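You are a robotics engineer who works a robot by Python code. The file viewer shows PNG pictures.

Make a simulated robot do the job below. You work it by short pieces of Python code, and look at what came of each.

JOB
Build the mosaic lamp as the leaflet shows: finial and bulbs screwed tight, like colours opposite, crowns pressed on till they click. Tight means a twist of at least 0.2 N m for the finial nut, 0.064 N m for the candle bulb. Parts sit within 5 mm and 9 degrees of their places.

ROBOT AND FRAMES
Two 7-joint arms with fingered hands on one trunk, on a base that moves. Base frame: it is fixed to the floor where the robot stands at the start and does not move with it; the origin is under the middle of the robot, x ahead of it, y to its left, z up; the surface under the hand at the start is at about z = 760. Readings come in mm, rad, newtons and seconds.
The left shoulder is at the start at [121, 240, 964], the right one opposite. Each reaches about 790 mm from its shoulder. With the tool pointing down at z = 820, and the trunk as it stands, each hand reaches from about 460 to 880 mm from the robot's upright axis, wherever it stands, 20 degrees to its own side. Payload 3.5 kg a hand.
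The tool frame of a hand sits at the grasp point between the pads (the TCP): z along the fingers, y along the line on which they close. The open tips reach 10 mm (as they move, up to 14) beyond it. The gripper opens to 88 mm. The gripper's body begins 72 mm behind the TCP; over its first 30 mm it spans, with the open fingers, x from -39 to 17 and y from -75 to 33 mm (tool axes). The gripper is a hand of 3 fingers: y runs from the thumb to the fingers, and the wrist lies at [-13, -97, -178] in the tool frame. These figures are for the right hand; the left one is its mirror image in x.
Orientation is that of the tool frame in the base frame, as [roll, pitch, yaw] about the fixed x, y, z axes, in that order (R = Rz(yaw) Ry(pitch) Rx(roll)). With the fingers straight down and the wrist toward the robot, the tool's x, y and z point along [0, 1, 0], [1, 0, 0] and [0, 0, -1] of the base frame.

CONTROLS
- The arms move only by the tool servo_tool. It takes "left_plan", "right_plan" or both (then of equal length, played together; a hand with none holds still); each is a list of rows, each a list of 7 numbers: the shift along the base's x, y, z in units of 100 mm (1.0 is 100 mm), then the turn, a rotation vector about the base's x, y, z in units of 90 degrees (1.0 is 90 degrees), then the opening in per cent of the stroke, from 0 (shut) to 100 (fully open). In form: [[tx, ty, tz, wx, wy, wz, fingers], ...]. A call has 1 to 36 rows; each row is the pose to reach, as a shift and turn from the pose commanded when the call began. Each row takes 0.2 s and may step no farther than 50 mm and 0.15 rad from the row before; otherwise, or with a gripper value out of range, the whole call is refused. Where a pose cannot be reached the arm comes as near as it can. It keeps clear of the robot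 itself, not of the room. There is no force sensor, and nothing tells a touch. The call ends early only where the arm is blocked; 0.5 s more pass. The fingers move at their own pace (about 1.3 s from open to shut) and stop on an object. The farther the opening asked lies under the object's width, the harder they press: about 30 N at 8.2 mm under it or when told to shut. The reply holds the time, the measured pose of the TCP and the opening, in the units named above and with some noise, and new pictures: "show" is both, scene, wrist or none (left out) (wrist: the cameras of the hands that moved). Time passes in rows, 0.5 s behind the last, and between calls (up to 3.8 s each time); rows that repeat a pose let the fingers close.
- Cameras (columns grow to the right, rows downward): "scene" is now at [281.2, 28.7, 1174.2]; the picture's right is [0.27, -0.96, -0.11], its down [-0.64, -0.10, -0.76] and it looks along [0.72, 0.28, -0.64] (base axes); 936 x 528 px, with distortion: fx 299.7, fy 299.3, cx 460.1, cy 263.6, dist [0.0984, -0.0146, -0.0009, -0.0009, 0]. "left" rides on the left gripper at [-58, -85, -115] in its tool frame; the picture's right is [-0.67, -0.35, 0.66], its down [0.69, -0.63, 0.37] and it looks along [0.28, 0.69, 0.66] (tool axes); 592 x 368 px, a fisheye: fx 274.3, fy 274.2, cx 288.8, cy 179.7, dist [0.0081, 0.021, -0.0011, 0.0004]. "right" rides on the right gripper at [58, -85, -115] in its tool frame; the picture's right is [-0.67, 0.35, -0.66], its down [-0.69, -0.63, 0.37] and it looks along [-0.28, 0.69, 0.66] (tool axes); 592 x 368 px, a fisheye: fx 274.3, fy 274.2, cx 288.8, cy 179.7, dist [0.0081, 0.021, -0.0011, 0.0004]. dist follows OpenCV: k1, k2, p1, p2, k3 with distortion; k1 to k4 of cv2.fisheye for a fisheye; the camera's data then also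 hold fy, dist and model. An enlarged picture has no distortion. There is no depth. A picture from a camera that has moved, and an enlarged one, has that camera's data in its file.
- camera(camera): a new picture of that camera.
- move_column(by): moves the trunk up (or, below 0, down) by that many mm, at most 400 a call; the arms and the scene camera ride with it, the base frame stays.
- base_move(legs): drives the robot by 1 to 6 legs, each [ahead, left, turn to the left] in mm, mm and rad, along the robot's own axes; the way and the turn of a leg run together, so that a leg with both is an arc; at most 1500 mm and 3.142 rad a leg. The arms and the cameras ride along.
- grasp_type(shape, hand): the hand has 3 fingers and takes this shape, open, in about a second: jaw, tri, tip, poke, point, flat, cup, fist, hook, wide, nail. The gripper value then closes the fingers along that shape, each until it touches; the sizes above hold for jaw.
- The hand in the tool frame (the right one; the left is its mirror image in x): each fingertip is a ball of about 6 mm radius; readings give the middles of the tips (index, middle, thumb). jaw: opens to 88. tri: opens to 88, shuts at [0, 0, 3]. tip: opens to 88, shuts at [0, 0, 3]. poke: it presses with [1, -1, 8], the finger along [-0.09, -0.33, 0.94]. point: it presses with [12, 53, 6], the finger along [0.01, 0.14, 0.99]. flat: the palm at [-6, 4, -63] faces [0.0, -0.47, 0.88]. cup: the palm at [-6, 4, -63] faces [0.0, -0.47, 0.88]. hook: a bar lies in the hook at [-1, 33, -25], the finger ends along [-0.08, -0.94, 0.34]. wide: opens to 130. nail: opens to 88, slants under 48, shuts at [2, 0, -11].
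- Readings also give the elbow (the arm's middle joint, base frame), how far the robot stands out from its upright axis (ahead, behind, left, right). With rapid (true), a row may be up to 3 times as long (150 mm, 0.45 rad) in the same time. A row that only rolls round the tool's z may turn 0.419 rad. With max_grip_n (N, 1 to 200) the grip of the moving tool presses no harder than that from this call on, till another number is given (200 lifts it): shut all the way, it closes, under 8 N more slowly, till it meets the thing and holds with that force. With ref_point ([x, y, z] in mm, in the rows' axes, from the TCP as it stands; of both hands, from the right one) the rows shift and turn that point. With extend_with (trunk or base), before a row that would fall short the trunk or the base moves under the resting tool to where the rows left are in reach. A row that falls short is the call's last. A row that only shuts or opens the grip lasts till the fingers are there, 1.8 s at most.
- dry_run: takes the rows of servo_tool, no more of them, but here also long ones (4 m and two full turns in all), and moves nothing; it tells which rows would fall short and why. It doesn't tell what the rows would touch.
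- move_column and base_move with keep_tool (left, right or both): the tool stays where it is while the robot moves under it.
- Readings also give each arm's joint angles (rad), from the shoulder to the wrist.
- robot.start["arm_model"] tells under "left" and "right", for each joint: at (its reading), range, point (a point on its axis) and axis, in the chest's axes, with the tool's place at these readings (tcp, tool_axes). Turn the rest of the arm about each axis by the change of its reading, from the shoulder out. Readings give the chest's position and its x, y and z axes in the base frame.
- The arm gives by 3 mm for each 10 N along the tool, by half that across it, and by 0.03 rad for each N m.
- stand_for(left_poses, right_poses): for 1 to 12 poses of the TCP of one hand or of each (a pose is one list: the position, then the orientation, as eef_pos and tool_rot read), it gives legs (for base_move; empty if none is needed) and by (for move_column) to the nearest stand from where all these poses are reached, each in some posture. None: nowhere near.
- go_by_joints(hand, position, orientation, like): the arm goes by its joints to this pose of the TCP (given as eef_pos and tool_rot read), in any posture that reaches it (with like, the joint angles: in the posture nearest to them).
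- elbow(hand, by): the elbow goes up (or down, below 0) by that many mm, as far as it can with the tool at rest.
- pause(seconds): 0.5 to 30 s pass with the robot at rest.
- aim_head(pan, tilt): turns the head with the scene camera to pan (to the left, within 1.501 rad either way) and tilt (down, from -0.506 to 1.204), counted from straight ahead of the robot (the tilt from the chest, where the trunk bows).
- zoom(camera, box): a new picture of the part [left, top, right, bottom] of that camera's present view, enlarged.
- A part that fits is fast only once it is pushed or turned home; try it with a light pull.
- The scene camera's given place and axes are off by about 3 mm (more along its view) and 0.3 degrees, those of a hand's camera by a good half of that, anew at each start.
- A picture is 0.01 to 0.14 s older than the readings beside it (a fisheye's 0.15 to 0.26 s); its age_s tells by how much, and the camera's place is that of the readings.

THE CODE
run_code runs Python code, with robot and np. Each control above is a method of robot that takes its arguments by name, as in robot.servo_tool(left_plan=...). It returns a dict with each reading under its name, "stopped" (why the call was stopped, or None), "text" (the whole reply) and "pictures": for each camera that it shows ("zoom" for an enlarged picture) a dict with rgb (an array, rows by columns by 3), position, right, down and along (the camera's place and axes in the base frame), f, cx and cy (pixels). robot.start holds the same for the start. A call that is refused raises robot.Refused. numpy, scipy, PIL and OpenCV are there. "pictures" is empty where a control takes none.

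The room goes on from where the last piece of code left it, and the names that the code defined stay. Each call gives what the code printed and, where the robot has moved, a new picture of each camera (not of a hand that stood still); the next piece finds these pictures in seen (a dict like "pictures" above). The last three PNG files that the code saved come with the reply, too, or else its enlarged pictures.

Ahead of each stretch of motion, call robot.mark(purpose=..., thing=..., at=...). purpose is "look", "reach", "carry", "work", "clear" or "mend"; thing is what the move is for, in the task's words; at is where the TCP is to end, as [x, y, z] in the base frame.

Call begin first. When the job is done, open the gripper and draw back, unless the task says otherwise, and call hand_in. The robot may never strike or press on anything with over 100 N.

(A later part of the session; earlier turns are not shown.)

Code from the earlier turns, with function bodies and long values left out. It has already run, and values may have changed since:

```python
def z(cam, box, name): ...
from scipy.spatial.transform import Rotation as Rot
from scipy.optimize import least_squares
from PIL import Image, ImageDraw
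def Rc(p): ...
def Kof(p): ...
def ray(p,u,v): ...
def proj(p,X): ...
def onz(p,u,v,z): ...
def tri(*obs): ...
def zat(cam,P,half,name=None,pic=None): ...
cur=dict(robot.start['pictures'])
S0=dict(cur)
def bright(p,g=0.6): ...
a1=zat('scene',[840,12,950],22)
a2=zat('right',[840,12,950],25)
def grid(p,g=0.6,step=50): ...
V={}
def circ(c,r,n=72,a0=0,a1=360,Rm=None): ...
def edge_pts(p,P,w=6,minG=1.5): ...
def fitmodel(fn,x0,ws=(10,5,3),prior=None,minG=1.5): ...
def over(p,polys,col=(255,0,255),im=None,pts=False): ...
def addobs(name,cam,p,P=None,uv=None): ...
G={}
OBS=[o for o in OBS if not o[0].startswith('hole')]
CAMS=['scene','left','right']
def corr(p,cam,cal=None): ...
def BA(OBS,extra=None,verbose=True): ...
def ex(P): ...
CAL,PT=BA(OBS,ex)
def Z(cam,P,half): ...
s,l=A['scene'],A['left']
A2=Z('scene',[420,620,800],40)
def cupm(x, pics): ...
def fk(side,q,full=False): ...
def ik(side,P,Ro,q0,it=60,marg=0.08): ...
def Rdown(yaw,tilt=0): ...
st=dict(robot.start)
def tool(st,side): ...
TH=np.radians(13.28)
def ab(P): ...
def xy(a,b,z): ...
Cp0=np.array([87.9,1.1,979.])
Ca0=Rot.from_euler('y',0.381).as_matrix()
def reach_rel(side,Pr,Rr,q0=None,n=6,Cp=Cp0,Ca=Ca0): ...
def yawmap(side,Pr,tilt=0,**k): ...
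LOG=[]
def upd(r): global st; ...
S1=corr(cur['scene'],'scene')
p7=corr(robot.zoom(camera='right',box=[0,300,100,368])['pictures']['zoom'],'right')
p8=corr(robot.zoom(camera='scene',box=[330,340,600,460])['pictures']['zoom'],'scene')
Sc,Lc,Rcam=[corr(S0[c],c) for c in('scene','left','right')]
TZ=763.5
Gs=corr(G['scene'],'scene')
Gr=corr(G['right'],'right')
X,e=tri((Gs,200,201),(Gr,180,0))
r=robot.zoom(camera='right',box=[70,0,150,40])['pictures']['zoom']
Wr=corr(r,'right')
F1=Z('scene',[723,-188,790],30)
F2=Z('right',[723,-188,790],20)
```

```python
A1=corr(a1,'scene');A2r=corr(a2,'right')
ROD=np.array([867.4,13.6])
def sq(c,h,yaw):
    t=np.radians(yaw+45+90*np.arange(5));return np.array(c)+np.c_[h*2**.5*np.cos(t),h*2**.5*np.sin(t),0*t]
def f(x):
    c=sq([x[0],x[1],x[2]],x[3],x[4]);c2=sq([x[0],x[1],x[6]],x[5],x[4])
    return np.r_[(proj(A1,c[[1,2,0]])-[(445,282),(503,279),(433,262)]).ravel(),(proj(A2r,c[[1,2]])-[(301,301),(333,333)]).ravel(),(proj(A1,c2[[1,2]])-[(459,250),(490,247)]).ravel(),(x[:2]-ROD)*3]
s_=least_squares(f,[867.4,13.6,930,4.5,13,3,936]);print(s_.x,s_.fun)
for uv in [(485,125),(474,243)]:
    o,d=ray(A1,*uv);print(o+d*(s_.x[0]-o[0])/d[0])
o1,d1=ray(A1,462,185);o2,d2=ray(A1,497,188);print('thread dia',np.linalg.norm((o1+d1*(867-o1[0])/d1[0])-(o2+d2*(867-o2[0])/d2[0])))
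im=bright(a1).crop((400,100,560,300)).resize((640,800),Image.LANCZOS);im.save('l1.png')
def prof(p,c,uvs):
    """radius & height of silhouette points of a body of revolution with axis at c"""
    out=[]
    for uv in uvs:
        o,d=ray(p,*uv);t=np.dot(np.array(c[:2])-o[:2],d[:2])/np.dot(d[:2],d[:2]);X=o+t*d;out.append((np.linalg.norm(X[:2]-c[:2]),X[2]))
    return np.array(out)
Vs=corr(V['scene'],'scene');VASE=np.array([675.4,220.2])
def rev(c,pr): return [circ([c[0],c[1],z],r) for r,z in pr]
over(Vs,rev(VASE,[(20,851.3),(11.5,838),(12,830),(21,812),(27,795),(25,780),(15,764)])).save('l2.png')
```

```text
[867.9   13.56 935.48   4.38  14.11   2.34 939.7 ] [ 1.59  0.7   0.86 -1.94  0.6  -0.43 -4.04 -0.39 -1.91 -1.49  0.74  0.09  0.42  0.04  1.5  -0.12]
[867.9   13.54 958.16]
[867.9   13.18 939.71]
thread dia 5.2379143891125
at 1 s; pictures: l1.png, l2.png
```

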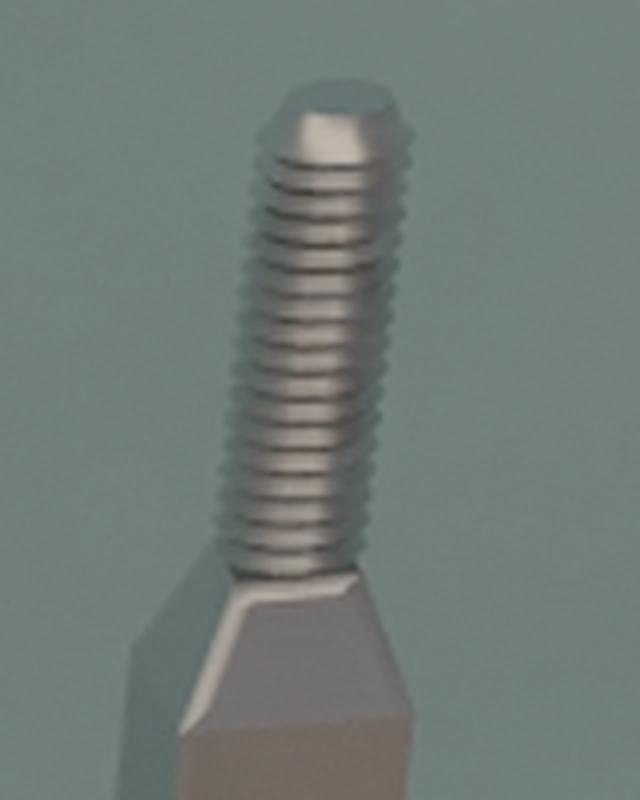

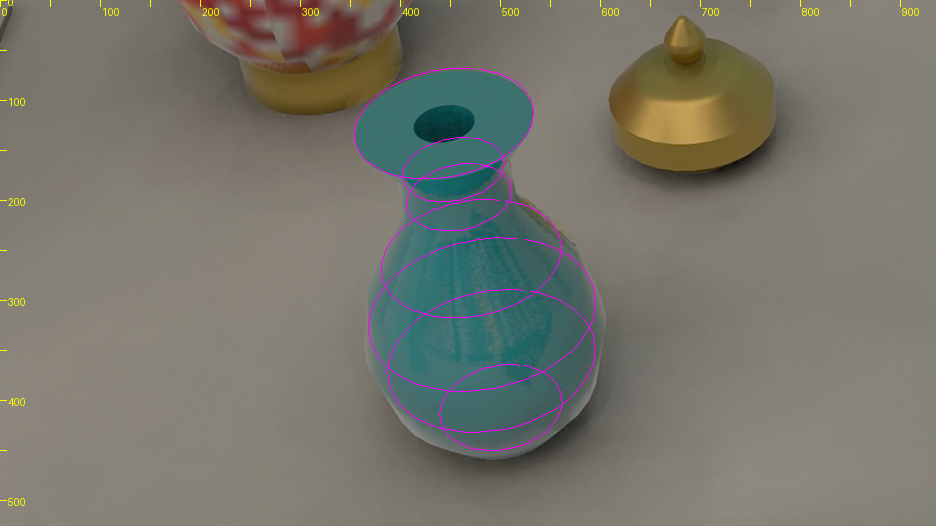

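```python
def chest(stand):
    a,b,h=stand;Rz=Rot.from_euler('z',TH+np.radians(h)).as_matrix()
    return xy(a,b,0)+Rz@Cp0,Rz@Ca0
def RT(yaw,tx=0,ty=0):
    """yaw in table frame; tx, ty tilts about tool x / y"""
    return Rdown(np.degrees(TH)+yaw)@Rot.from_euler('xy',[tx,ty],degrees=True).as_matrix()
def ymap(side,Pab,stand,tx=0,ty=0,ys=range(-120,135,15)):
    Cp,Ca=chest(stand);s='';q=None
    for y in ys:
        q2=reach_rel(side,xy(*Pab),RT(y,tx,ty),q,n=2,Cp=Cp,Ca=Ca);s+=('#' if y else 'O') if q2 is not None else ('.' if y else '_');q=q2 if q2 is not None else q
    return s
import warnings;warnings.filterwarnings('ignore')
print('hub')
for stand in [(190,200,30),(190,200,45),(190,200,60),(190,300,45),(190,120,45)]:
    print(stand,ymap('right',(1032,382,785),stand),ymap('right',(1032,382,880),stand),ymap('right',(1028,232,775),stand))
print('lamp')
for stand in [(190,-140,0),(190,-200,0),(190,-140,-15),(190,-200,-15),(190,-100,-30)]:
    print(stand)
    for side in('left','right'):
        print('   ',side.ljust(5),*[ymap(side,(847+da,-186+db,1000),stand) for da,db in [(0,0),(87,0),(0,87),(0,-87),(-87,0)]])
    print('    picks L',*[ymap('left',P,stand) for P in [(540,400,820),(540,615,820),(985,111,850),(1028,232,775)]])
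```

```text
hub
(190, 200, 30) ........O###..... ........O##...... ....####O#####...
(190, 200, 45) .....###O#####... .....###O#...#... ..######O######..
(190, 200, 60) ...#####O######.. ....####O#.####.. .....###O######..
(190, 300, 45) ...#####O###..#.. ...#####O#####... .#######O#..##...
(190, 120, 45) .......#O##.#.... .......#O#.##.... ....####O##.###..
lamp
(190, -140, 0)
    left  ...#####O###..... ........_........ ...#####O#####... ......##O#....... #####...O#####...
    right ...#####O#....... ......##O###..... .....###O#..###.. ..######O#..####. .#######O##.....#
    picks L ########O######## .......#O######## ......##O###..... ........_........
(190, -200, 0)
    left  ..####..O###..... .......#O........ .#######O....##.. ......##O##...... .#####.#O#######.
    right ....####O#.####.. ........O.#...... ......##O#####... ..######O#######. ..######O##......
    picks L ...#####O######## ........_######## .......#_####.... ........_........
(190, -140, -15)
    left  ######.._######.. .......#O###..... .####..._........ ...#####O###..... ########O###.....
    right ......##O..##.... ........_........ ........O##...... ....####O.###.... ...#####O##..###.
    picks L .....###O######## ........O######## ....####O######.. .......#O####....
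(190, -200, -15)
    left  ...#####O#######. ....####O####.... ....####O##.###.. ########_.####... ########_########
    right .......#O........ ........_........ ........_........ .....###O........ ....####O##.####.
    picks L ########O#######. ........_.####### .....###O######.. ........_###.....
(190, -100, -30)
    left  ..######O####.... ...##.##O#####... ..######O###....# ..######O###.#... ..######O........
    right ........_........ ........_........ ........_........ ........_........ .....###O#.......
    picks L ########O######## ........O######## ...#####O#######. ......##O#####...
at 1 s; pictures: none, as the robot has not moved
```

```python
from scipy.spatial.transform import Slerp
GR={'left':100.,'right':100.}
def pose(side): return tool(st,side)
def plan(side,wps,v=36,w=0.12,blend=25,start=None):
    """wps: list of dict(p=,R=,g=,v=) ; returns absolute list of (p,R,g) one per row"""
    p0,R0=start[:2] if start else pose(side);g0=start[2] if start else GR[side]
    Ps=[p0];Rs=[R0];Gs=[g0];Ts=[0.]
    for wp in wps:
        p=np.array(wp.get('p',Ps[-1]),float);R_=wp.get('R',Rs[-1]);g=wp.get('g',Gs[-1])
        d=max(np.linalg.norm(p-Ps[-1])/wp.get('v',v),Rot.from_matrix(R_@Rs[-1].T).magnitude()/wp.get('w',w),wp.get('n',0.3))
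        Ps.append(p);Rs.append(R_);Gs.append(g);Ts.append(Ts[-1]+d)
    Ts=np.array(Ts);Ps=np.array(Ps);sl=Slerp(Ts,Rot.from_matrix(np.array(Rs)))
    sm=0.9 if blend else 0.01
    n=int(np.ceil(Ts[-1]+2*sm-0.3));n=max(n,1);out=[]
    for k in range(1,n+1):
        t=-sm+(Ts[-1]+2*sm)*k/n;tt=np.clip(t+np.linspace(-sm,sm,21),0,Ts[-1])
        out.append((np.array([np.interp(tt,Ts,Ps[:,i]).mean() for i in range(3)]),sl(tt).mean().as_matrix(),float(np.interp(tt,Ts,Gs).mean())))
    return out
def rows(absl,p0,R0):
    return [[*map(float,(p-p0)/100),*map(float,Rot.from_matrix(R_@R0.T).as_rotvec()/(np.pi/2)),float(np.clip(g,0,100))] for p,R_,g in absl]
def rep(side):
    p,R_=pose(side);yaw=np.degrees(np.arctan2(R_[1,1],R_[0,1])-TH);e=Rot.from_matrix(RT(yaw).T@R_).as_euler('xyz',degrees=True)
    print(side,'t',st['time'],'ab',ab(p),'yaw %.1f'%yaw,'tilt',e,'w',st[side+'_grip_width'],'elb',ab(st[side+'_elbow']),'q',np.array(st[side+'_joint angles']))
def play(side,absl,dry=False,base=None,**kw):
    p0,R0=base or pose(side)
    if dry:
        k=max(1,int(np.ceil(len(absl)/36)));sub=absl[::-1][::k][::-1]
        print(robot.dry_run(**{side+'_plan':rows(sub,p0,R0)})['text']);return
    i=0
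    while i<len(absl):
        ch=absl[i:i+36];i+=36
        r=upd(robot.servo_tool(**{side+'_plan':rows(ch,p0,R0)},**kw));GR[side]=ch[-1][2]
        if r['stopped']: break
        p0,R0=ch[-1][:2]
    CMD[side]=(p0,R0);rep(side);return r
CMD={}
def go(side,wps,dry=False,v=36,w=0.12,blend=25,cmd=False,**kw):
    b=CMD[side] if cmd else pose(side)
    return play(side,plan(side,wps,v,w,blend,start=(*b,GR[side])),dry,base=b,**kw)
def stand():
    x,y,h=st['robot x, y, heading'];q=ab([x,y,0]);return np.array([q[0],q[1],np.degrees(h-TH)])
def leg(fr,to):
    """one leg from stand fr to stand to (table frame); arcs"""
    d=np.array(to[:2])-np.array(fr[:2]);h0=np.radians(fr[2]);dh=np.radians(to[2]-fr[2])
    c,s=np.cos(-h0-dh/2),np.sin(-h0-dh/2);k=1 if abs(dh)<1e-6 else (dh/2)/np.sin(dh/2)
    return [float(k*(c*d[0]-s*d[1])),float(k*(s*d[0]+c*d[1])),float(dh)]
VST=(165,-20,30)
print(stand(),leg(stand(),VST))
for P in [(708,59,795),(708,59,900),(847,-186,1005),(847,-186,829)]:
    print(P,ymap('right',P,VST,ty=45),ymap('right',P,VST,ty=-45))
print(RT(0,0,45).T@[0,0,1])
```

```text
[ -2.32  -0.27 -13.11] [166.51262182160895, -45.14620132802707, 0.7523785002631458]
(708, 59, 795) #####..._###...## ########O###....#
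(708, 59, 900) #####..._.####### #...####O###.....
(847, -186, 1005) .#######O.###.... ....####O########
(847, -186, 829) ##....##O####.... .....###_########
[ 0.71  0.   -0.71]
at 1 s; pictures: none, as the robot has not moved
```

```python
robot.mark(purpose='reach',thing='vase',at=[float(v) for v in xy(708,59,795)])
upd(robot.aim_head(pan=-0.7,tilt=0.33));t0=st['time']
r=upd(robot.base_move(legs=[leg(stand(),VST)]));print(r['text']);print(stand(),st['time']-t0)
```

```text
time: 5.6
left_eef_pos: [201.4, 580.7, 1085.0]
left_tool_rot: [-3.14, 0.002, 2.339]
left_grip_width: 87.6
left_shape: jaw
left_fingertips: [[-4.7, 49.2, 2.4], [9.1, 49.5, 3.1], [-0.2, -50.0, 1.2]]
left_joint angles: [0.155, 1.827, 1.201, 1.904, 2.641, -2.299, 1.449]
left_elbow: [-77.8, 513.3, 1058.0]
right_eef_pos: [603.6, 358.2, 1061.3]
right_tool_rot: [-3.137, 0.001, 2.339]
right_grip_width: 87.6
right_shape: jaw
right_fingertips: [[5.3, 49.6, 3.0], [-9.0, 50.3, 3.3], [-0.9, -49.6, 0.8]]
right_joint angles: [2.552, 1.025, -1.417, 1.731, -2.124, 1.894, -2.487]
right_elbow: [660.2, 26.2, 1172.9]
trunk travel left (down, up): [-75.0, 380.0]
robot x, y, heading: [167.7, 25.0, 0.769]
stands out: [614.0, 261.0, 591.0, 397.0]
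chest position: [226.5, 81.1, 977.9]
chest axes: [[0.668, 0.6443, -0.3724], [-0.6946, 0.7194, -0.0011], [0.2672, 0.2594, 0.9281]]
head pan, tilt: [-0.7, 0.332]
[168.96 -14.19  30.78] 2.8
at 6 s; pictures: scene, right, left
```

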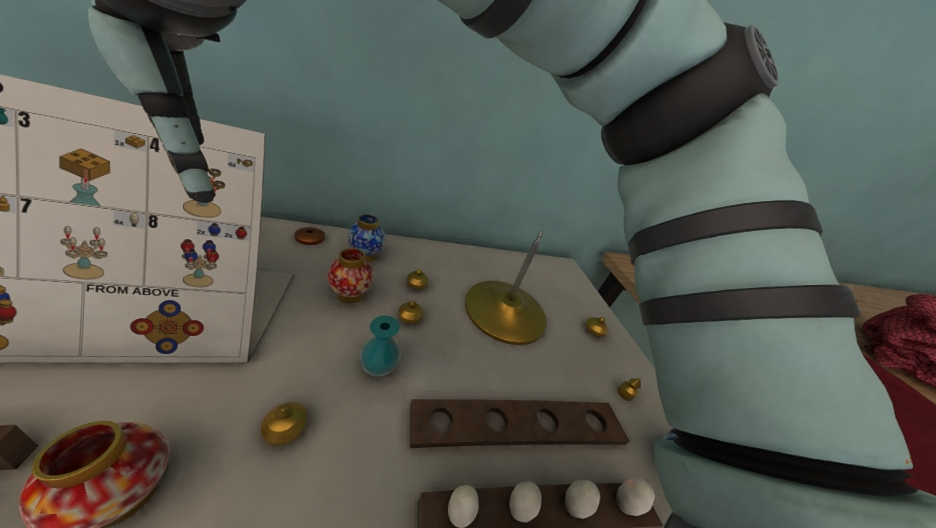

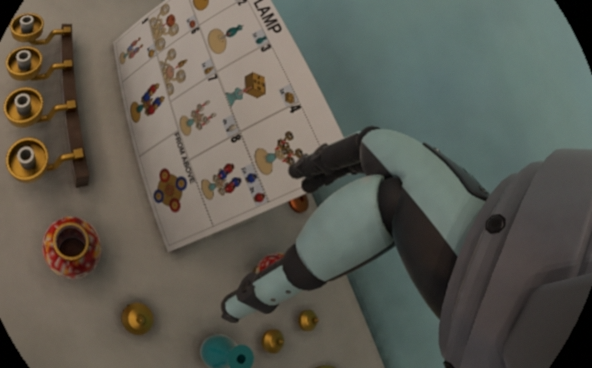

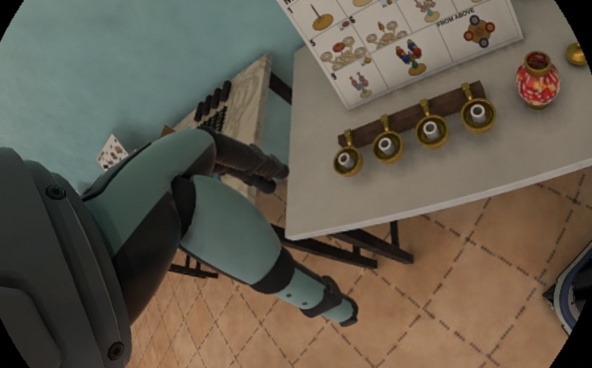

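```python
Va=Z('scene',[675,220,815],40);Vb=Z('right',[675,220,830],30);Ba=Z('scene',[867,13,860],62)
def cfit(p,c,rs,ws=(12,6,3),**k):
    x,m,n=fitmodel(lambda x:[(p,circ([x[0],x[1],c[2]],r,**k)) for r in x[2:]],[c[0],c[1],*rs],ws=ws,minG=0.8)
    return np.array([x[0],x[1],c[2]]),x[2:],round(m,2),n
def addc(name,p,P=None,uv=None):
    if uv is None: uv=proj(p,P)[0]
    OBS.append((name,p['cam'],{k:v for k,v in p['raw'].items()},np.array(uv,float)))
for p in (Va,Vb):
    c,rs,m,n=cfit(p,PT['vasetop'],[19.9,6.8]);print(c,rs,m,n);addc('vasetop',p,c)
over(Va,[[P] for P in PT.values()]).save('l1.png');over(Vb,[[P] for P in PT.values()]).save('l2.png');over(Ba,[[P] for P in PT.values()]).save('l3.png')
```

```text
[674.99 219.33 851.3 ] [19.79  6.78] 0.07 144
[675.37 220.22 851.3 ] [19.9  6.8] nan 0
at 6 s; pictures: l1.png, l2.png, l3.png
```

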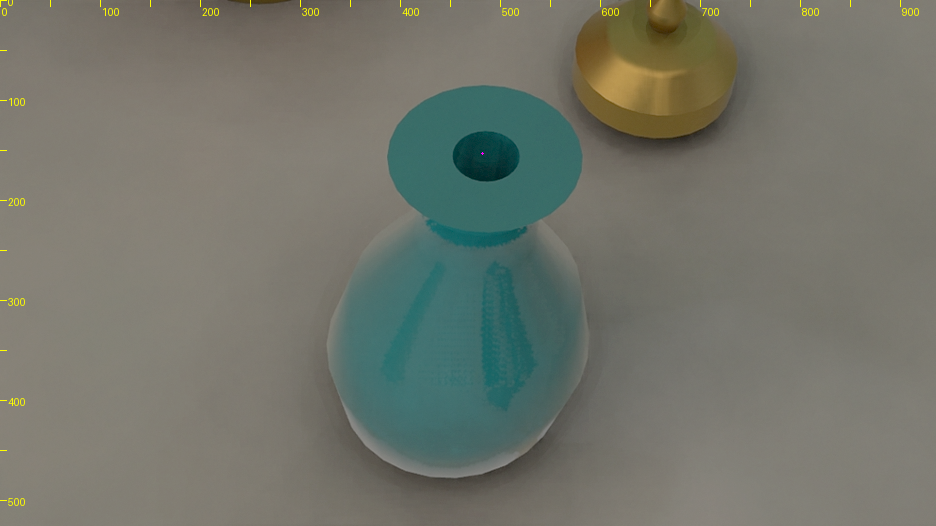

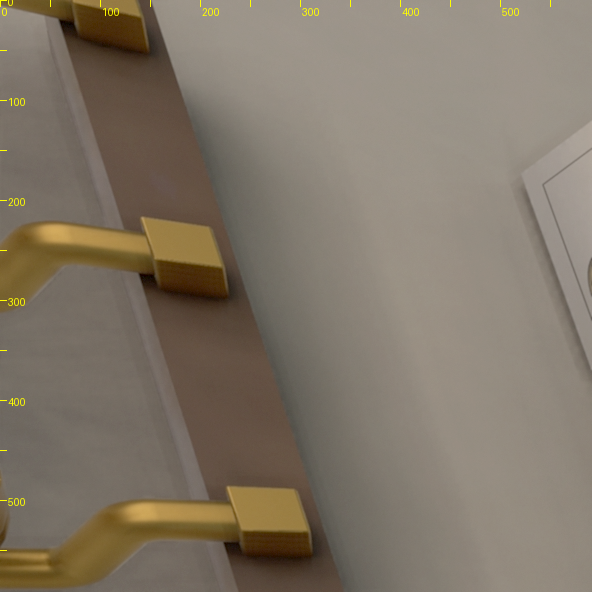

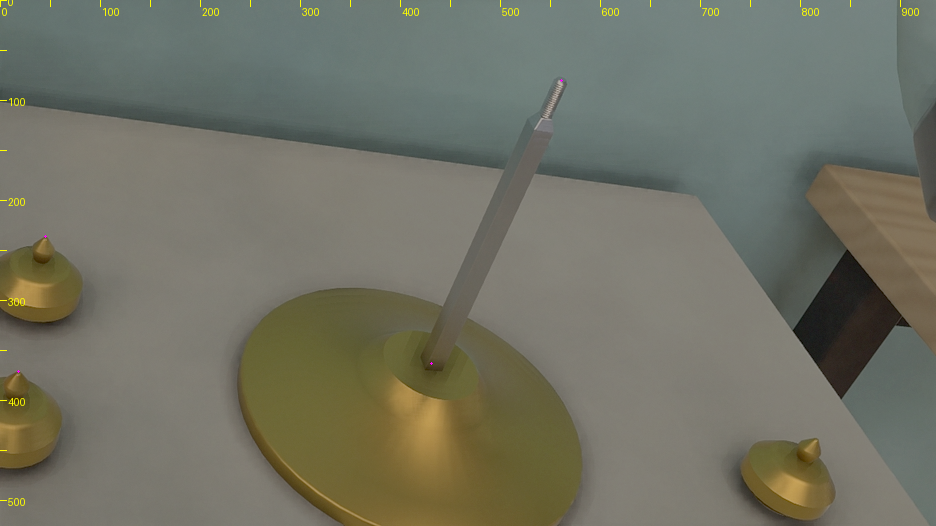

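```python
OBS.pop();print(seen.keys());cur.update(seen)
Vb=Z('right',[675,220,830],30)
c,rs,m,n=cfit(Vb,PT['vasetop'],[19.9,6.8]);print(c,rs,m,n);addc('vasetop',Vb,c)
c,rs,m,n=cfit(Ba,PT['basetop'],[23.8],ws=(5,3));print(c,rs,m,n);addc('basetop',Ba,c)
addc('tip',Ba,uv=(561,81));addc('crB',Ba,uv=(45,238));addc('crA',Ba,uv=(19,374))
Ar=Z('right',[450,560,810],50);Al=Z('left',[450,580,810],55)
grid(Ar).save('l1.png');grid(Al).save('l2.png');over(Vb,[[P] for P in PT.values()]).save('l3.png')
```

```text
dict_keys(['scene', 'right', 'left'])
[676.08 220.07 851.3 ] [19.88  6.81] 0.24 142
[866.86  14.28 797.1 ] [23.68] 0.23 71
at 6 s; pictures: l1.png, l2.png, l3.png
```

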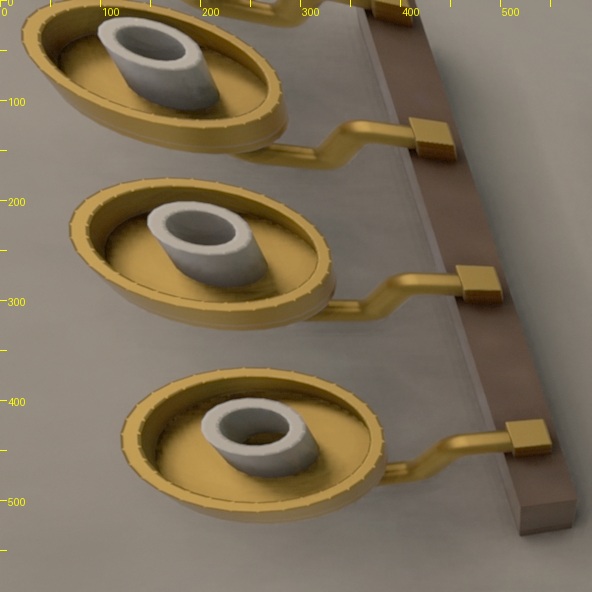

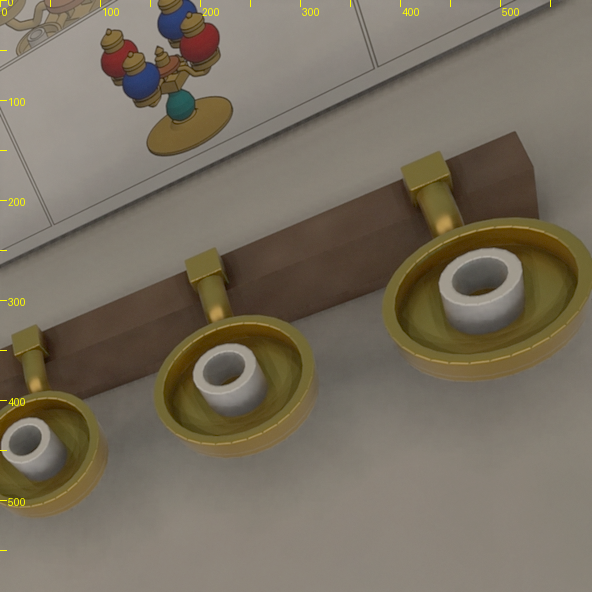

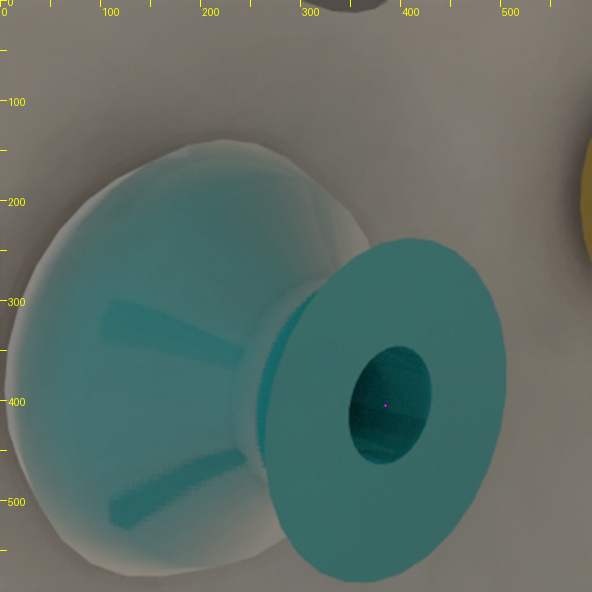

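```python
def sockfit(p,uv,z=834.3):
    q=onz(p,*uv,z);return cfit(p,q,[11,7.4],ws=(5,3,2))
for nm,lst in {'s1':[(Ar,(253,426)),(Al,(481,279)),(A2,(764,203))],'s2':[(Ar,(200,227)),(Al,(224,367)),(A2,(448,213)),(l,(230,425))],'s3':[(Ar,(149,41)),(Al,(26,439)),(A2,(142,224))]}.items():
    for p,uv in lst:
        c,rs,m,n=sockfit(p,uv);print(nm,c,rs,m,n);addc(nm,p,c)
for nm,lst in {'b1':[(Ar,(528,430)),(Al,(424,166)),(s,(497,140))],'b2':[(Ar,(477,278)),(Al,(203,263)),(s,(250,152)),(l,(168,257))],'b3':[(Ar,(430,132)),(Al,(27,338))]}.items():
    for p,uv in lst: addc(nm,p,uv=uv)
def ex(P):
    h=np.array([P[k][2] for k in('hole0','hole1','hole2','hole3','c1','c2')]);h2=np.array([P[k][2] for k in('s1','s2','s3')])
    return np.r_[(h-h.mean())/.4,(h2-h2.mean())/.4,(P['crA'][2]-P['crB'][2])/.4,(P['redF'][2]-P['blueF'][2])/.4,(P['tip']-P['basetop'])[:2]/.4]
CAL,PT=BA(OBS,ex)
def re(p): 
    q=corr(p['raw'],p['cam']);q.update(rgb=p['rgb'],raw=p['raw'],cam=p['cam']);return q
Ar,Al,A2=re(Ar),re(Al),re(A2)
x,m,n=fitmodel(lambda x:cupm(x,[Ar,Al]),[*PT['s2'],9,11,7.4,27.5,24,0,0],ws=(6,4,3));print(x,np.degrees(x[8:]),m,n)
over(Ar,[P for p,P in cupm(x,[Ar])]).save('l1.png');over(Al,[P for p,P in cupm(x,[Al])]).save('l2.png')
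```

```text
s1 [434.8  503.85 834.3 ] [10.92  7.3 ] 0.25 139
s1 [438.18 504.06 834.3 ] [11.14  7.42] 0.21 143
s1 [434.69 503.81 834.3 ] [11.01  7.42] 0.49 111
s2 [416.34 581.67 834.3 ] [10.9   7.31] 0.27 141
s2 [419.84 581.73 834.3 ] [11.18  7.38] 0.23 144
s2 [416.24 581.86 834.3 ] [10.9   7.42] 0.44 108
s2 [417.79 581.58 834.3 ] [11.08  7.38] 0.26 142
s3 [397.94 659.51 834.3 ] [11.03  7.29] 0.3 132
s3 [401.53 659.33 834.3 ] [11.26  7.35] 0.22 131
s3 [397.8  660.07 834.3 ] [10.91  7.34] 0.43 104
scene [-2.02  2.62 -1.44] [-0.01 -0.17  0.57]
left [ 0.35 -0.25  3.22] [ 0.07 -0.11  0.14]
right [ 0.91 -0.43 -0.91] [-0.15 -0.42 -0.02]
b1 [504.25 520.06 815.23] [0.8, 0.9, 1.1]
b2 [485.18 596.31 815.57] [0.3, 0.5, 0.0, 0.2]
b3 [467.1  672.51 816.18] [0.2, 0.2]
basetop [868.15  13.66 794.48] [0.4, 0.4, 0.6, 0.4]
blueF [935.   335.22 852.54] [0.6, 0.2, 0.7]
c1 [627.82 159.62 771.78] [0.6, 0.8, 1.6]
c2 [ 700.37 -149.71  771.78] [0.2, 0.2]
c3 [525.65 125.53 784.59] [0.5, 0.4, 0.5]
crA [786.83 199.58 802.03] [0.2, 0.1, 0.4, 0.4]
crB [880.68 208.22 802.  ] [0.4, 0.1, 0.3, 0.1]
hole0 [610.15 115.25 772.07] [0.2, 0.3, 0.6]
hole1 [628.07  37.48 772.05] [0.2, 0.3, 0.1]
hole2 [646.07 -40.06 771.91] [0.3, 0.1, 0.3]
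hole3 [ 664.53 -117.92  772.08] [0.3, 0.3, 0.4]
redF [808.13 318.18 852.84] [0.2, 0.4, 0.2]
s1 [435.06 503.74 836.23] [0.3, 0.4, 0.2]
s2 [416.92 580.99 836.52] [0.3, 0.2, 0.2, 0.2]
s3 [398.7  658.11 836.79] [0.3, 0.1, 0.5]
tip [867.95  13.15 955.67] [0.7, 0.2, 1.1, 0.0]
vasetop [675.57 220.56 850.42] [0.3, 0.2, 0.3, 0.3, 0.3]
[416.87 580.89 836.31   9.41  10.93   7.29  27.77  24.72   0.01  -0.04] [ 0.64 -2.04] 0.44450493151506065 516
at 6 s; pictures: l1.png, l2.png
```

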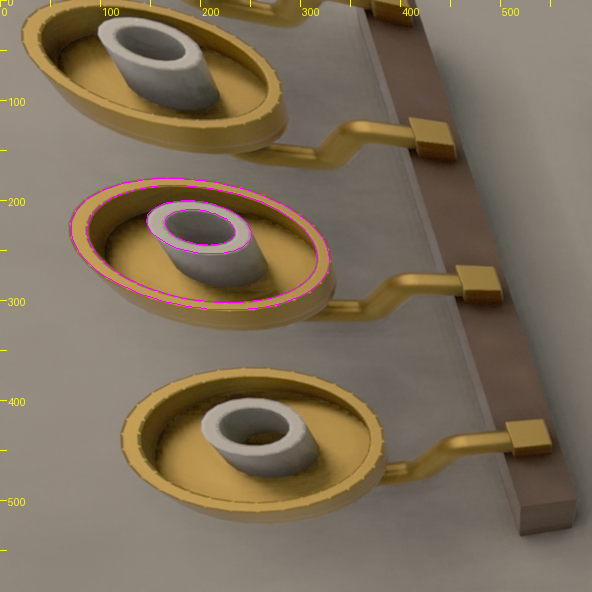

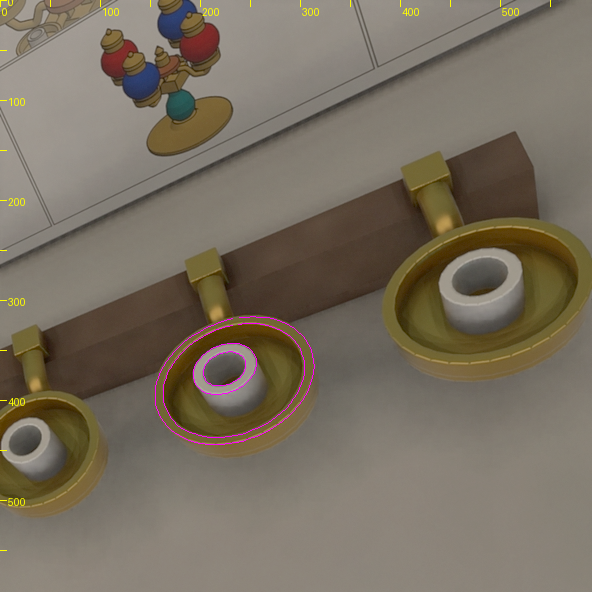

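```python
def BA(OBS,extra=None,verbose=True,vs=(0.2,0.001)):
    names=sorted({o[0] for o in OBS if sum(q[0]==o[0] for q in OBS)>1});OB=[o for o in OBS if o[0] in names]
    P0=np.array([tri(*[(o[2],*o[3]) for o in OB if o[0]==n])[0] for n in names])
    sig={'scene':np.array([2,2,3.5]+[.004]*3),'left':np.array([1.2,1.2,2]+[.0025]*3),'right':np.array([1.2,1.2,2]+[.0025]*3)}
    vid=[(o[1],*np.round(o[2]['position'],1)) for o in OB];views=sorted(set(vid));vi=np.array([views.index(v) for v in vid]);nv=len(views)
    ci=np.array([CAMS.index(o[1]) for o in OB]);pi=np.array([names.index(o[0]) for o in OB]);SG=np.array([sig[c] for c in CAMS]);SV=np.array([vs[0]]*3+[vs[1]]*3)
    R0=np.array([Rc(o[2]) for o in OB]);O0=np.array([o[2]['position'] for o in OB],float);D=np.array([Rc(o[2]).T@ray(o[2],*o[3])[1] for o in OB])
    k=18+6*nv
    def res(x):
        c=(x[:18].reshape(3,6)*SG)[ci]+(x[18:k].reshape(-1,6)*SV)[vi];Pp=x[k:].reshape(-1,3)
        v=np.einsum('nji,nj->ni',R0,Pp[pi]-O0)-c[:,:3];v=Rot.from_rotvec(c[:,3:]).inv().apply(v)
        sg=0.1+np.linalg.norm(v,axis=1)*0.0004
        o=[x[:k],(np.cross(v,D)/sg[:,None]).ravel()]
        if extra: o.append(extra(dict(zip(names,Pp))))
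        return np.concatenate(o)
    s=least_squares(res,np.r_[np.zeros(k),P0.ravel()],loss='soft_l1',f_scale=2.5)
    cal={c:s.x[6*i:6*i+6]*sig[c] for i,c in enumerate(CAMS)};P=dict(zip(names,s.x[k:].reshape(-1,3)))
    if verbose:
        for c in CAMS: print(c,cal[c][:3],np.degrees(cal[c][3:]))
        rr=np.linalg.norm(s.fun[k:k+3*len(OB)].reshape(-1,3),axis=1)
        for n in names: print(n,ab(P[n]),[round(float(r),1) for r,o in zip(rr,OB) if o[0]==n])
        print('view rms',np.sqrt((s.x[18:k]**2).mean()))
    return cal,P
CAL,PT=BA(OBS,ex)
VASE=PT['vasetop'].copy();TZ=762.0
Va=re(Va);pr=[(20,VASE[2]),(11.5,838),(12,828),(21.5,812),(28,795),(27,782),(17,TZ)]
over(Va,rev(VASE,pr)).save('l1.png');over(re(Vb),rev(VASE,pr)).save('l2.png')
Rv=RT(0,0,45);Gv=np.array([*VASE[:2],792.])+Rv@[2,0,-3]
pre=Gv-75*Rv[:,2]
go('right',[dict(p=pre+[0,0,60],R=Rv),dict(p=pre),dict(p=Gv),dict(p=Gv+[0,0,215]),dict(p=xy(847,-186,1005)),dict(p=xy(847,-186,828))],dry=True)
```

```text
scene [-1.83  2.62 -1.91] [ 0.13 -0.12  0.45]
left [-0.1  -0.96  2.45] [ 0.02 -0.12  0.11]
right [ 0.85 -0.12 -2.03] [-0.05 -0.16 -0.03]
b1 [611.04 390.51 814.92] [2.2, 1.6, 3.4]
b2 [610.3  469.45 814.64] [0.2, 0.5, 0.3, 0.5]
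b3 [610.22 548.19 815.05] [0.4, 0.4]
basetop [ 848.75 -186.77  796.28] [1.1, 1.3, 1.4, 1.2]
blueF [987.45 111.16 854.09] [1.6, 0.3, 1.6]
c1 [647.98  10.29 773.19] [1.7, 2.4, 4.3]
c2 [ 648.   -307.4   773.37] [0.7, 0.7]
c3 [540.77   0.57 785.81] [1.6, 1.2, 1.0]
crA [812.    12.91 803.55] [0.7, 0.2, 1.5, 1.1]
crB [905.63  -0.2  803.55] [1.0, 0.2, 0.7, 0.2]
hole0 [620.6  -28.73 773.59] [0.5, 0.7, 1.1]
hole1 [ 620.23 -108.44  773.62] [0.9, 0.8, 0.3]
hole2 [ 620.01 -188.06  773.51] [0.9, 0.6, 0.5]
hole3 [ 620.18 -268.05  773.67] [0.7, 0.7, 1.7]
redF [859.73 123.56 854.34] [0.7, 1.0, 0.8]
s1 [539.88 390.48 835.39] [0.8, 0.7, 0.1]
s2 [540.02 470.12 835.61] [0.6, 0.5, 0.6, 1.0]
s3 [540.01 549.68 835.75] [0.4, 0.4, 1.2]
tip [ 848.43 -187.04  957.4 ] [1.7, 0.3, 3.0, 0.1]
vasetop [708.58  58.91 851.56] [1.0, 0.7, 1.4, 0.8, 0.4]
view rms 0.42307546852636596
right hand would fall short: row 12, 13 (row 12: joint 4, 5 at its end (1 is at the shoulder); short by 28.0 mm and 0.0 rad; another posture of the arm reaches the last pose; with extend_with the robot looks for a place from which the rows are in reach)
right fingertips at the last pose, as now bent (base frame): [[914.0, 28.0, 833.0], [918.0, 19.0, 822.0], [819.0, 1.0, 830.0]]
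at 6 s; pictures: scene, l1.png, l2.png
```

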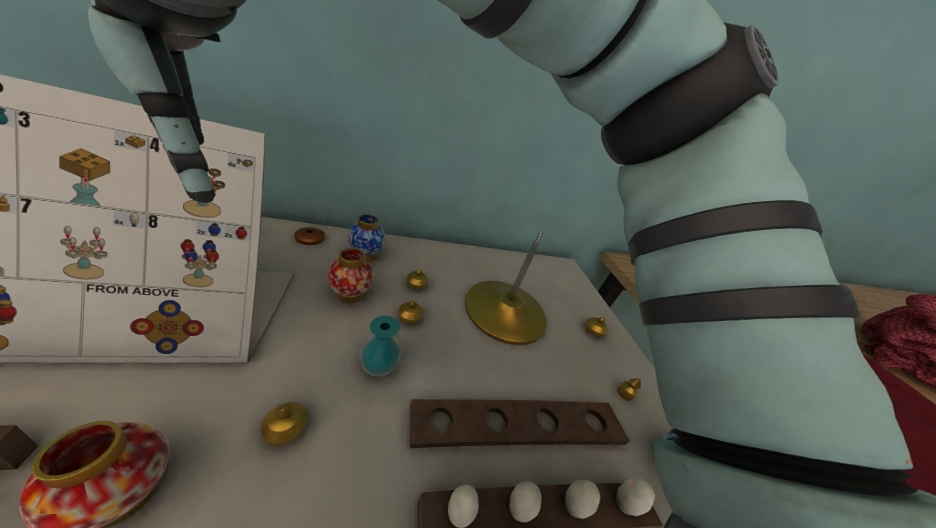

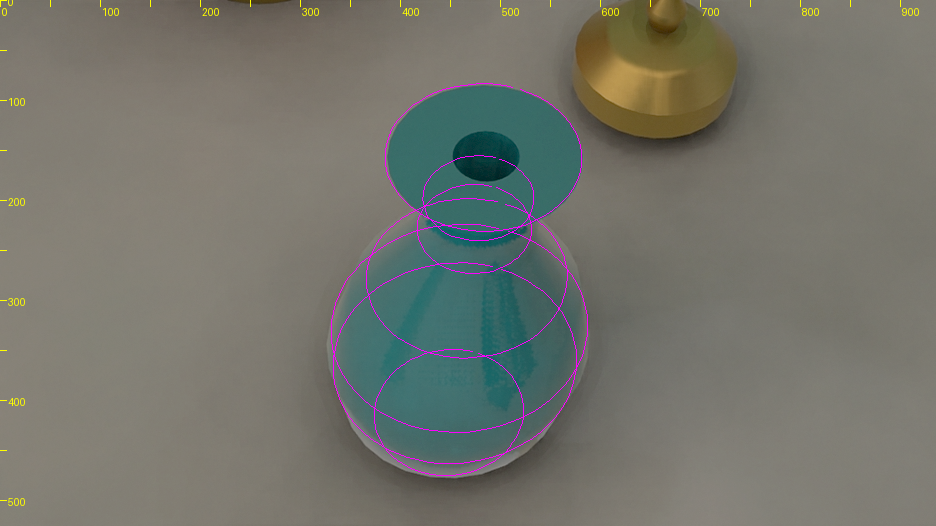

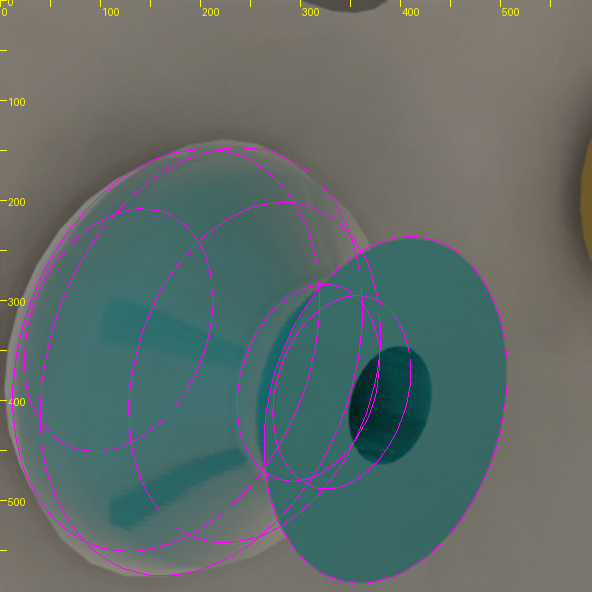

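```python
TZ=763.5
def dry(side,wps,**k):
    absl=plan(side,wps,v=k.get('v',36),w=k.get('w',.12),start=(*pose(side),GR[side]));p0,R0=pose(side)
    k=max(1,int(np.ceil(len(absl)/36)));sub=absl[::-1][::k][::-1]
    t=robot.dry_run(**{side+'_plan':rows(sub,p0,R0)})['text'].split('\n')[0];return t[:260]+' [%d rows]'%len(sub)
for yaw in (20,30,40,50):
  for y2 in (0,30):
    Rv=RT(yaw,0,45);Gv=np.array([*VASE[:2],793.])+Rv@[2,0,-3];pre=Gv-75*Rv[:,2]
    print(yaw,y2,dry('right',[dict(p=pre+[0,0,60],R=Rv),dict(p=pre),dict(p=Gv),dict(p=Gv+[0,0,120]),dict(p=xy(847,-186,1005),R=RT(y2,0,45)),dict(p=xy(847,-186,828))]))
```

```text
20 0 every row is in reach [29 rows]
20 30 right hand would fall short: row 21, 22, 23, 24, 25, 26, 27, 28, 29 (row 21: joint 1, 7 at its end (1 is at the shoulder); short by 26.0 mm and 0.017 rad; another posture of the arm reaches the last pose; with extend_with the robot looks for a place from which [29 rows]
30 0 every row is in reach [29 rows]
30 30 right hand would fall short: row 21, 22, 23, 24, 25, 26, 27, 28, 29 (row 21: joint 7 at its end (1 is at the shoulder); short by 36.0 mm and 0.0 rad; another posture of the arm reaches the last pose; with extend_with the robot looks for a place from which the  [29 rows]
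40 0 every row is in reach [29 rows]
40 30 right hand would fall short: row 20, 21, 22, 23, 24, 25, 26, 27, 28, 29 (row 20: joint 7 at its end (1 is at the shoulder); short by 35.0 mm and 0.017 rad; another posture of the arm reaches the last pose; with extend_with the robot looks for a place from whic [29 rows]
50 0 right hand would fall short: row 8, 9, 10, 11 (row 8: joint 7 at its end (1 is at the shoulder); short by 9.0 mm and 0.035 rad; another posture of the arm reaches the last pose; with extend_with the robot looks for a place from which the rows are in reach) [29 rows]
50 30 right hand would fall short: row 8, 9, 10, 11, 18, 19, 20, 21, 22, 23, 24, 25, 26, 27, 28, 29 (row 8: joint 7 at its end (1 is at the shoulder); short by 9.0 mm and 0.035 rad; another posture of the arm reaches the last pose; with extend_with the robot looks f [29 rows]
at 6 s; pictures: scene
```

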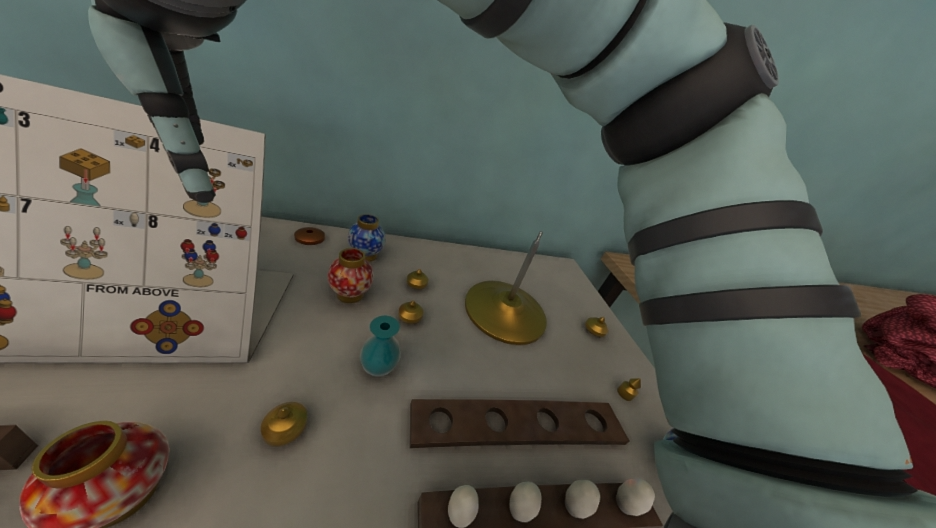

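```python
def simq(side,absl,q0=None,C=None):
    Cp,Ca=C or (np.array(st['chest position']),Rot.from_matrix(np.array(st['chest axes']).T).as_matrix())
    q=np.array(st[side+'_joint angles'] if q0 is None else q0);out=[]
    for p,R_,g in absl:
        q,ok=ik(side,Ca.T@(p-Cp),Ca.T@R_,q,marg=0.03);_,_,pts,_=fk(side,q,True);out.append((q,ok,Cp+pts@Ca.T))
    return out
Rv=RT(25,0,45);Gv=np.array([*VASE[:2],793.])+Rv@[2,0,-3];pre=Gv-75*Rv[:,2]
wps=[dict(p=pre+[0,0,70]-20*Rv[:,2],R=Rv),dict(p=pre,v=25)]
o=simq('right',plan('right',wps));print([ab(x[2][3]) for x in o[::3]],o[-1][:2])
robot.mark(purpose='reach',thing='vase',at=list(map(float,Gv)))
r=go('right',wps)
```

```text
[array([ 651.95, -136.21, 1167.86]), array([ 662.55, -260.08, 1101.48]), array([ 581.82, -374.39, 1073.93]), array([ 549.76, -395.42, 1073.02]), array([ 567.72, -386.47, 1067.95])] (array([ 1.63,  2.04, -1.5 ,  2.31, -1.41,  0.26, -2.3 ]), True)
right t 9.1 ab [732.47   7.34 852.2 ] yaw 25.0 tilt [-0.03 44.92 -0.02] w 87.6 elb [ 559.44 -391.89 1072.9 ] q [ 1.62  2.06 -1.48  2.31 -1.35  0.27 -2.37]
at 9 s; pictures: scene, right
```

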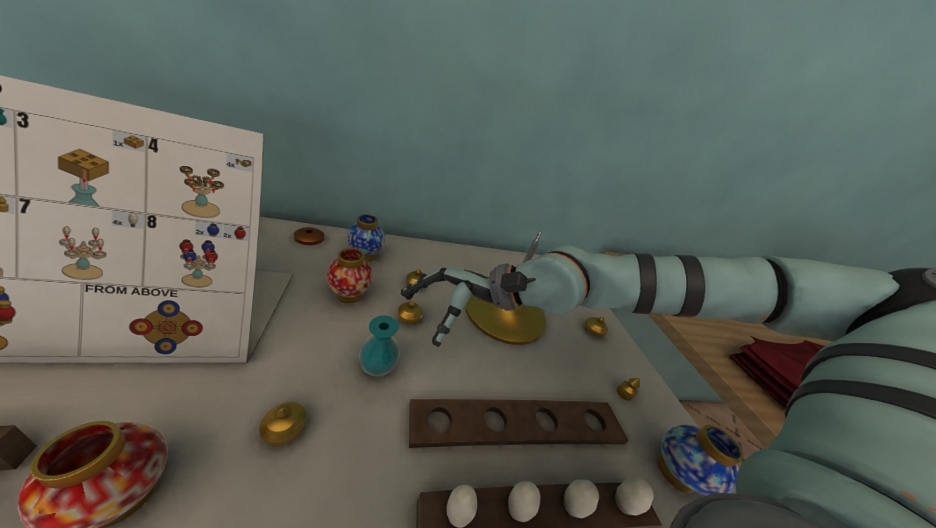

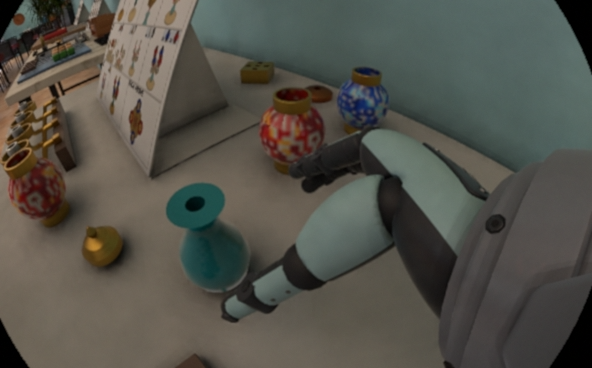

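```python
cur.update(seen)
Vc=Z('right',VASE-[0,0,25],75);c,rs,m,n=cfit(Vc,VASE,[19.9,6.8],ws=(15,6,3));print(ab(c),rs,m,n);addc('vasetop',Vc,c)
Hb=Z('right',xy(1030,380,780),26)
Gc=Z('right',xy(920,150,830),75)
over(Vc,rev(VASE,[(20,VASE[2]),(11.5,838),(29,793),(17,TZ)])).save('l1.png');grid(Hb).save('l2.png');over(Gc,[[P] for P in PT.values()]).save('l3.png')
```

```text
[708.99  58.39 851.56] [20.18  6.88] 0.03 144
at 9 s; pictures: l1.png, l2.png, l3.png
```

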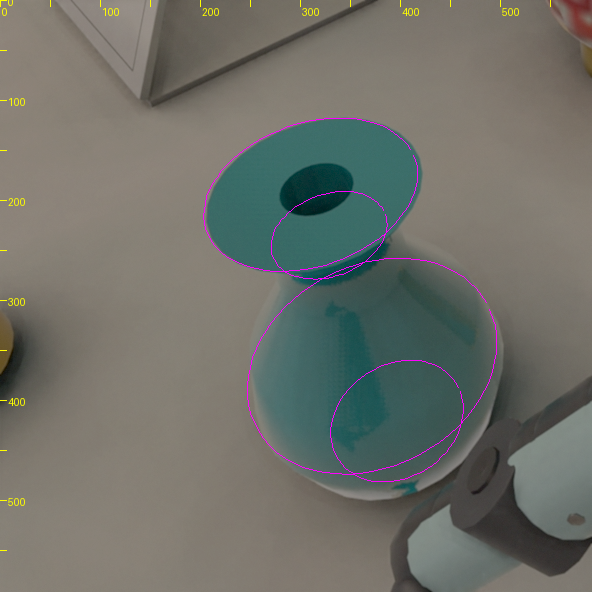

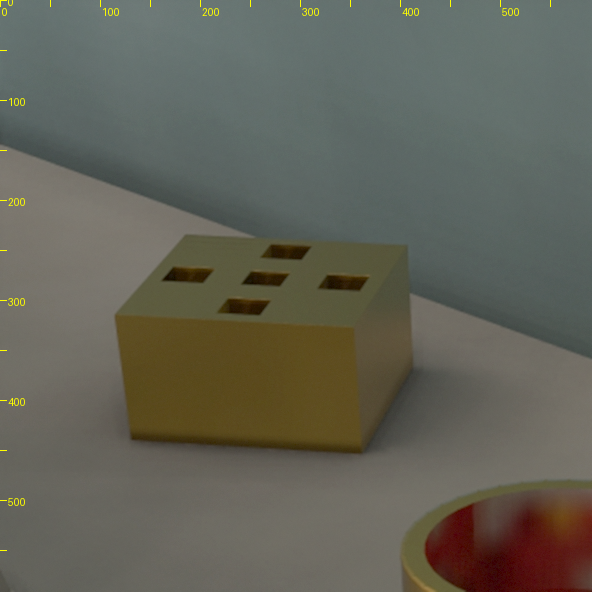

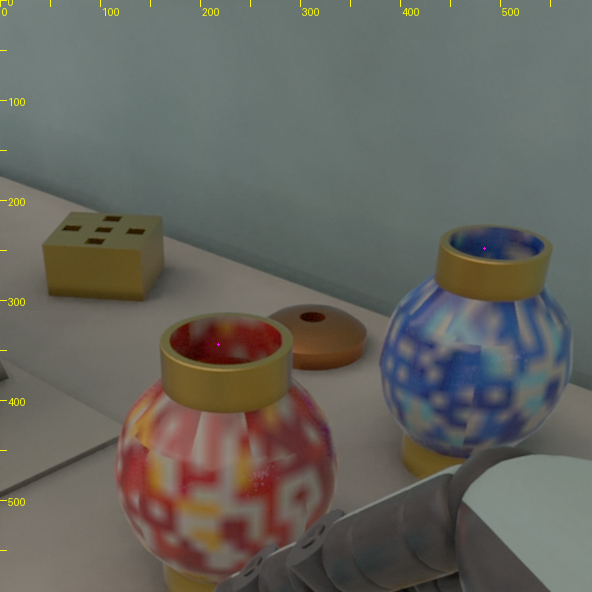

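```python
def rimfit(p,uv,z,rs=(21.5,18.5)):
    q=onz(p,*uv,z);return cfit(p,q,list(rs),ws=(5,3,2))
OBS=[o for o in OBS if o[0] not in('redF','blueF')]
for c in G: G[c]['raw']={k:v for k,v in G[c].items() if k not in('rgb','_sm','raw')};G[c]['cam']=c;G[c]=re(G[c])
Gs2=Z('scene',xy(920,150,830),45)
for n,d in {'blueF':[(G['scene'],(407,70)),(G['right'],(398,84)),(G['left'],(90,282)),(Gc,(495,244))],'redF':[(G['scene'],(333,222)),(G['right'],(186,121)),(G['left'],(229,361)),(Gc,(226,340))]}.items():
    for p,uv in d+[(Gs2,proj(Gs2,PT[n])[0])]:
        c,rs,m,k=rimfit(p,uv,854.2);print(n,ab(c),rs,m,k);addc(n,p,c)
Wr['raw']={k:v for k,v in r.items()} if False else None
addc('washer',G['scene'],uv=(200,201));addc('washer',Gc,uv=(312,317))
addc('leaf',Vc,uv=(143,99))
CAL,PT=BA(OBS,ex)
Hb=re(Hb)
def f(x):
    t=sq([x[0],x[1],x[2]],x[3],x[4]);b=sq([x[0],x[1],TZ],x[3],x[4])
    return np.r_[(proj(Hb,t[:4])-[(407,245),(186,235),(115,315),(354,327)]).ravel(),(proj(Hb,b[[2,3,0]])-[(131,439),(362,453),(413,367)]).ravel()]
s_=min([least_squares(f,[*xy(1030,380,790),25,y]) for y in (0,90,180,270)],key=lambda s:s.cost);print(ab(s_.x[:3]),s_.x[3],s_.x[4]-13.28,s_.fun)
HUB=s_.x.copy()
print([ab(onz(Hb,*uv,HUB[2])) for uv in [(266,278),(188,274),(343,283),(286,252),(244,306),(218,313),(263,315),(270,299)]])
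grid(Gs2).save('l1.png')
```

```text
blueF [989.91 111.2  854.2 ] [20.36 17.38] 0.18 117
blueF [988.58 110.32 854.2 ] [20.28 17.17] 0.17 110
blueF [987.86 111.46 854.2 ] [20.33 17.12] 0.25 124
blueF [996.12 111.79 854.2 ] [20.66 17.61] 0.19 94
blueF [988.7  110.66 854.2 ] [20.3  17.33] 0.21 128
redF [861.04 123.93 854.2 ] [20.48 17.35] 0.23 125
redF [860.19 123.21 854.2 ] [20.39 17.21] 0.26 124
redF [859.92 124.2  854.2 ] [20.49 17.2 ] 0.3 121
redF [864.18 124.85 854.2 ] [21.03 17.62] 0.21 113
redF [860.11 123.34 854.2 ] [20.45 17.32] 0.42 127
scene [-0.79  3.22 -1.3 ] [ 0.12 -0.    0.56]
left [ 0.41 -1.83  3.68] [ 0.1  -0.04  0.2 ]
right [ 2.06  1.39 -0.09] [-0.14 -0.23  0.08]
b1 [612.82 389.25 813.3 ] [2.1, 1.6, 3.4]
b2 [612.27 468.37 812.99] [0.4, 0.6, 0.3, 0.6]
b3 [612.38 547.24 813.41] [0.4, 0.4]
basetop [ 849.38 -189.63  794.56] [0.9, 0.9, 1.4, 1.0]
blueF [990.49 108.18 852.96] [0.6, 0.8, 0.3, 0.9, 0.3]
c1 [648.79   8.32 771.5 ] [1.6, 2.2, 4.4]
c2 [ 647.96 -310.01  771.65] [0.8, 0.8]
c3 [541.34  -1.17 784.14] [1.7, 1.3, 0.9]
crA [813.08  10.57 801.92] [0.7, 0.5, 1.3, 1.1]
crB [906.84  -2.79 801.93] [1.1, 0.4, 0.6, 0.4]
hole0 [621.25 -30.71 771.9 ] [0.5, 0.7, 1.1]
hole1 [ 620.68 -110.58  771.92] [0.9, 0.9, 0.3]
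hole2 [ 620.24 -190.32  771.81] [0.9, 0.6, 0.5]
hole3 [ 620.2  -270.42  771.98] [0.8, 0.9, 1.9]
redF [861.7  121.37 853.02] [0.5, 0.6, 0.3, 0.7, 0.3]
s1 [541.57 389.44 833.79] [0.9, 0.8, 0.2]
s2 [541.89 469.26 834.01] [0.6, 0.5, 0.4, 0.7]
s3 [542.09 548.95 834.17] [0.3, 0.5, 1.1]
tip [ 849.06 -189.99  956.  ] [1.7, 0.1, 2.8, 0.4]
vasetop [709.5   56.93 850.05] [0.7, 0.3, 1.6, 0.5, 0.4, 0.6]
washer [1033.41  229.55  775.46] [0.6, 0.4]
view rms 0.42417266400877207
[1011.    371.59  792.93] -28.509390104920815 125.55704086939946 [ 0.28  0.24 -0.21 -0.09 -0.11 -0.25 -0.54  0.16  0.85  0.85 -0.28  0.66  0.06 -1.68]
[array([1011.5 ,  372.07,  792.93]), array([1000.24,  388.01,  792.93]), array([1022.01,  355.94,  792.93]), array([1026.83,  383.06,  792.93]), array([995.75, 360.91, 792.93]), array([988.64, 361.69, 792.93]), array([995.06, 353.05, 792.93]), array([1002.95,  360.13,  792.93])]
at 9 s; pictures: l1.png
```

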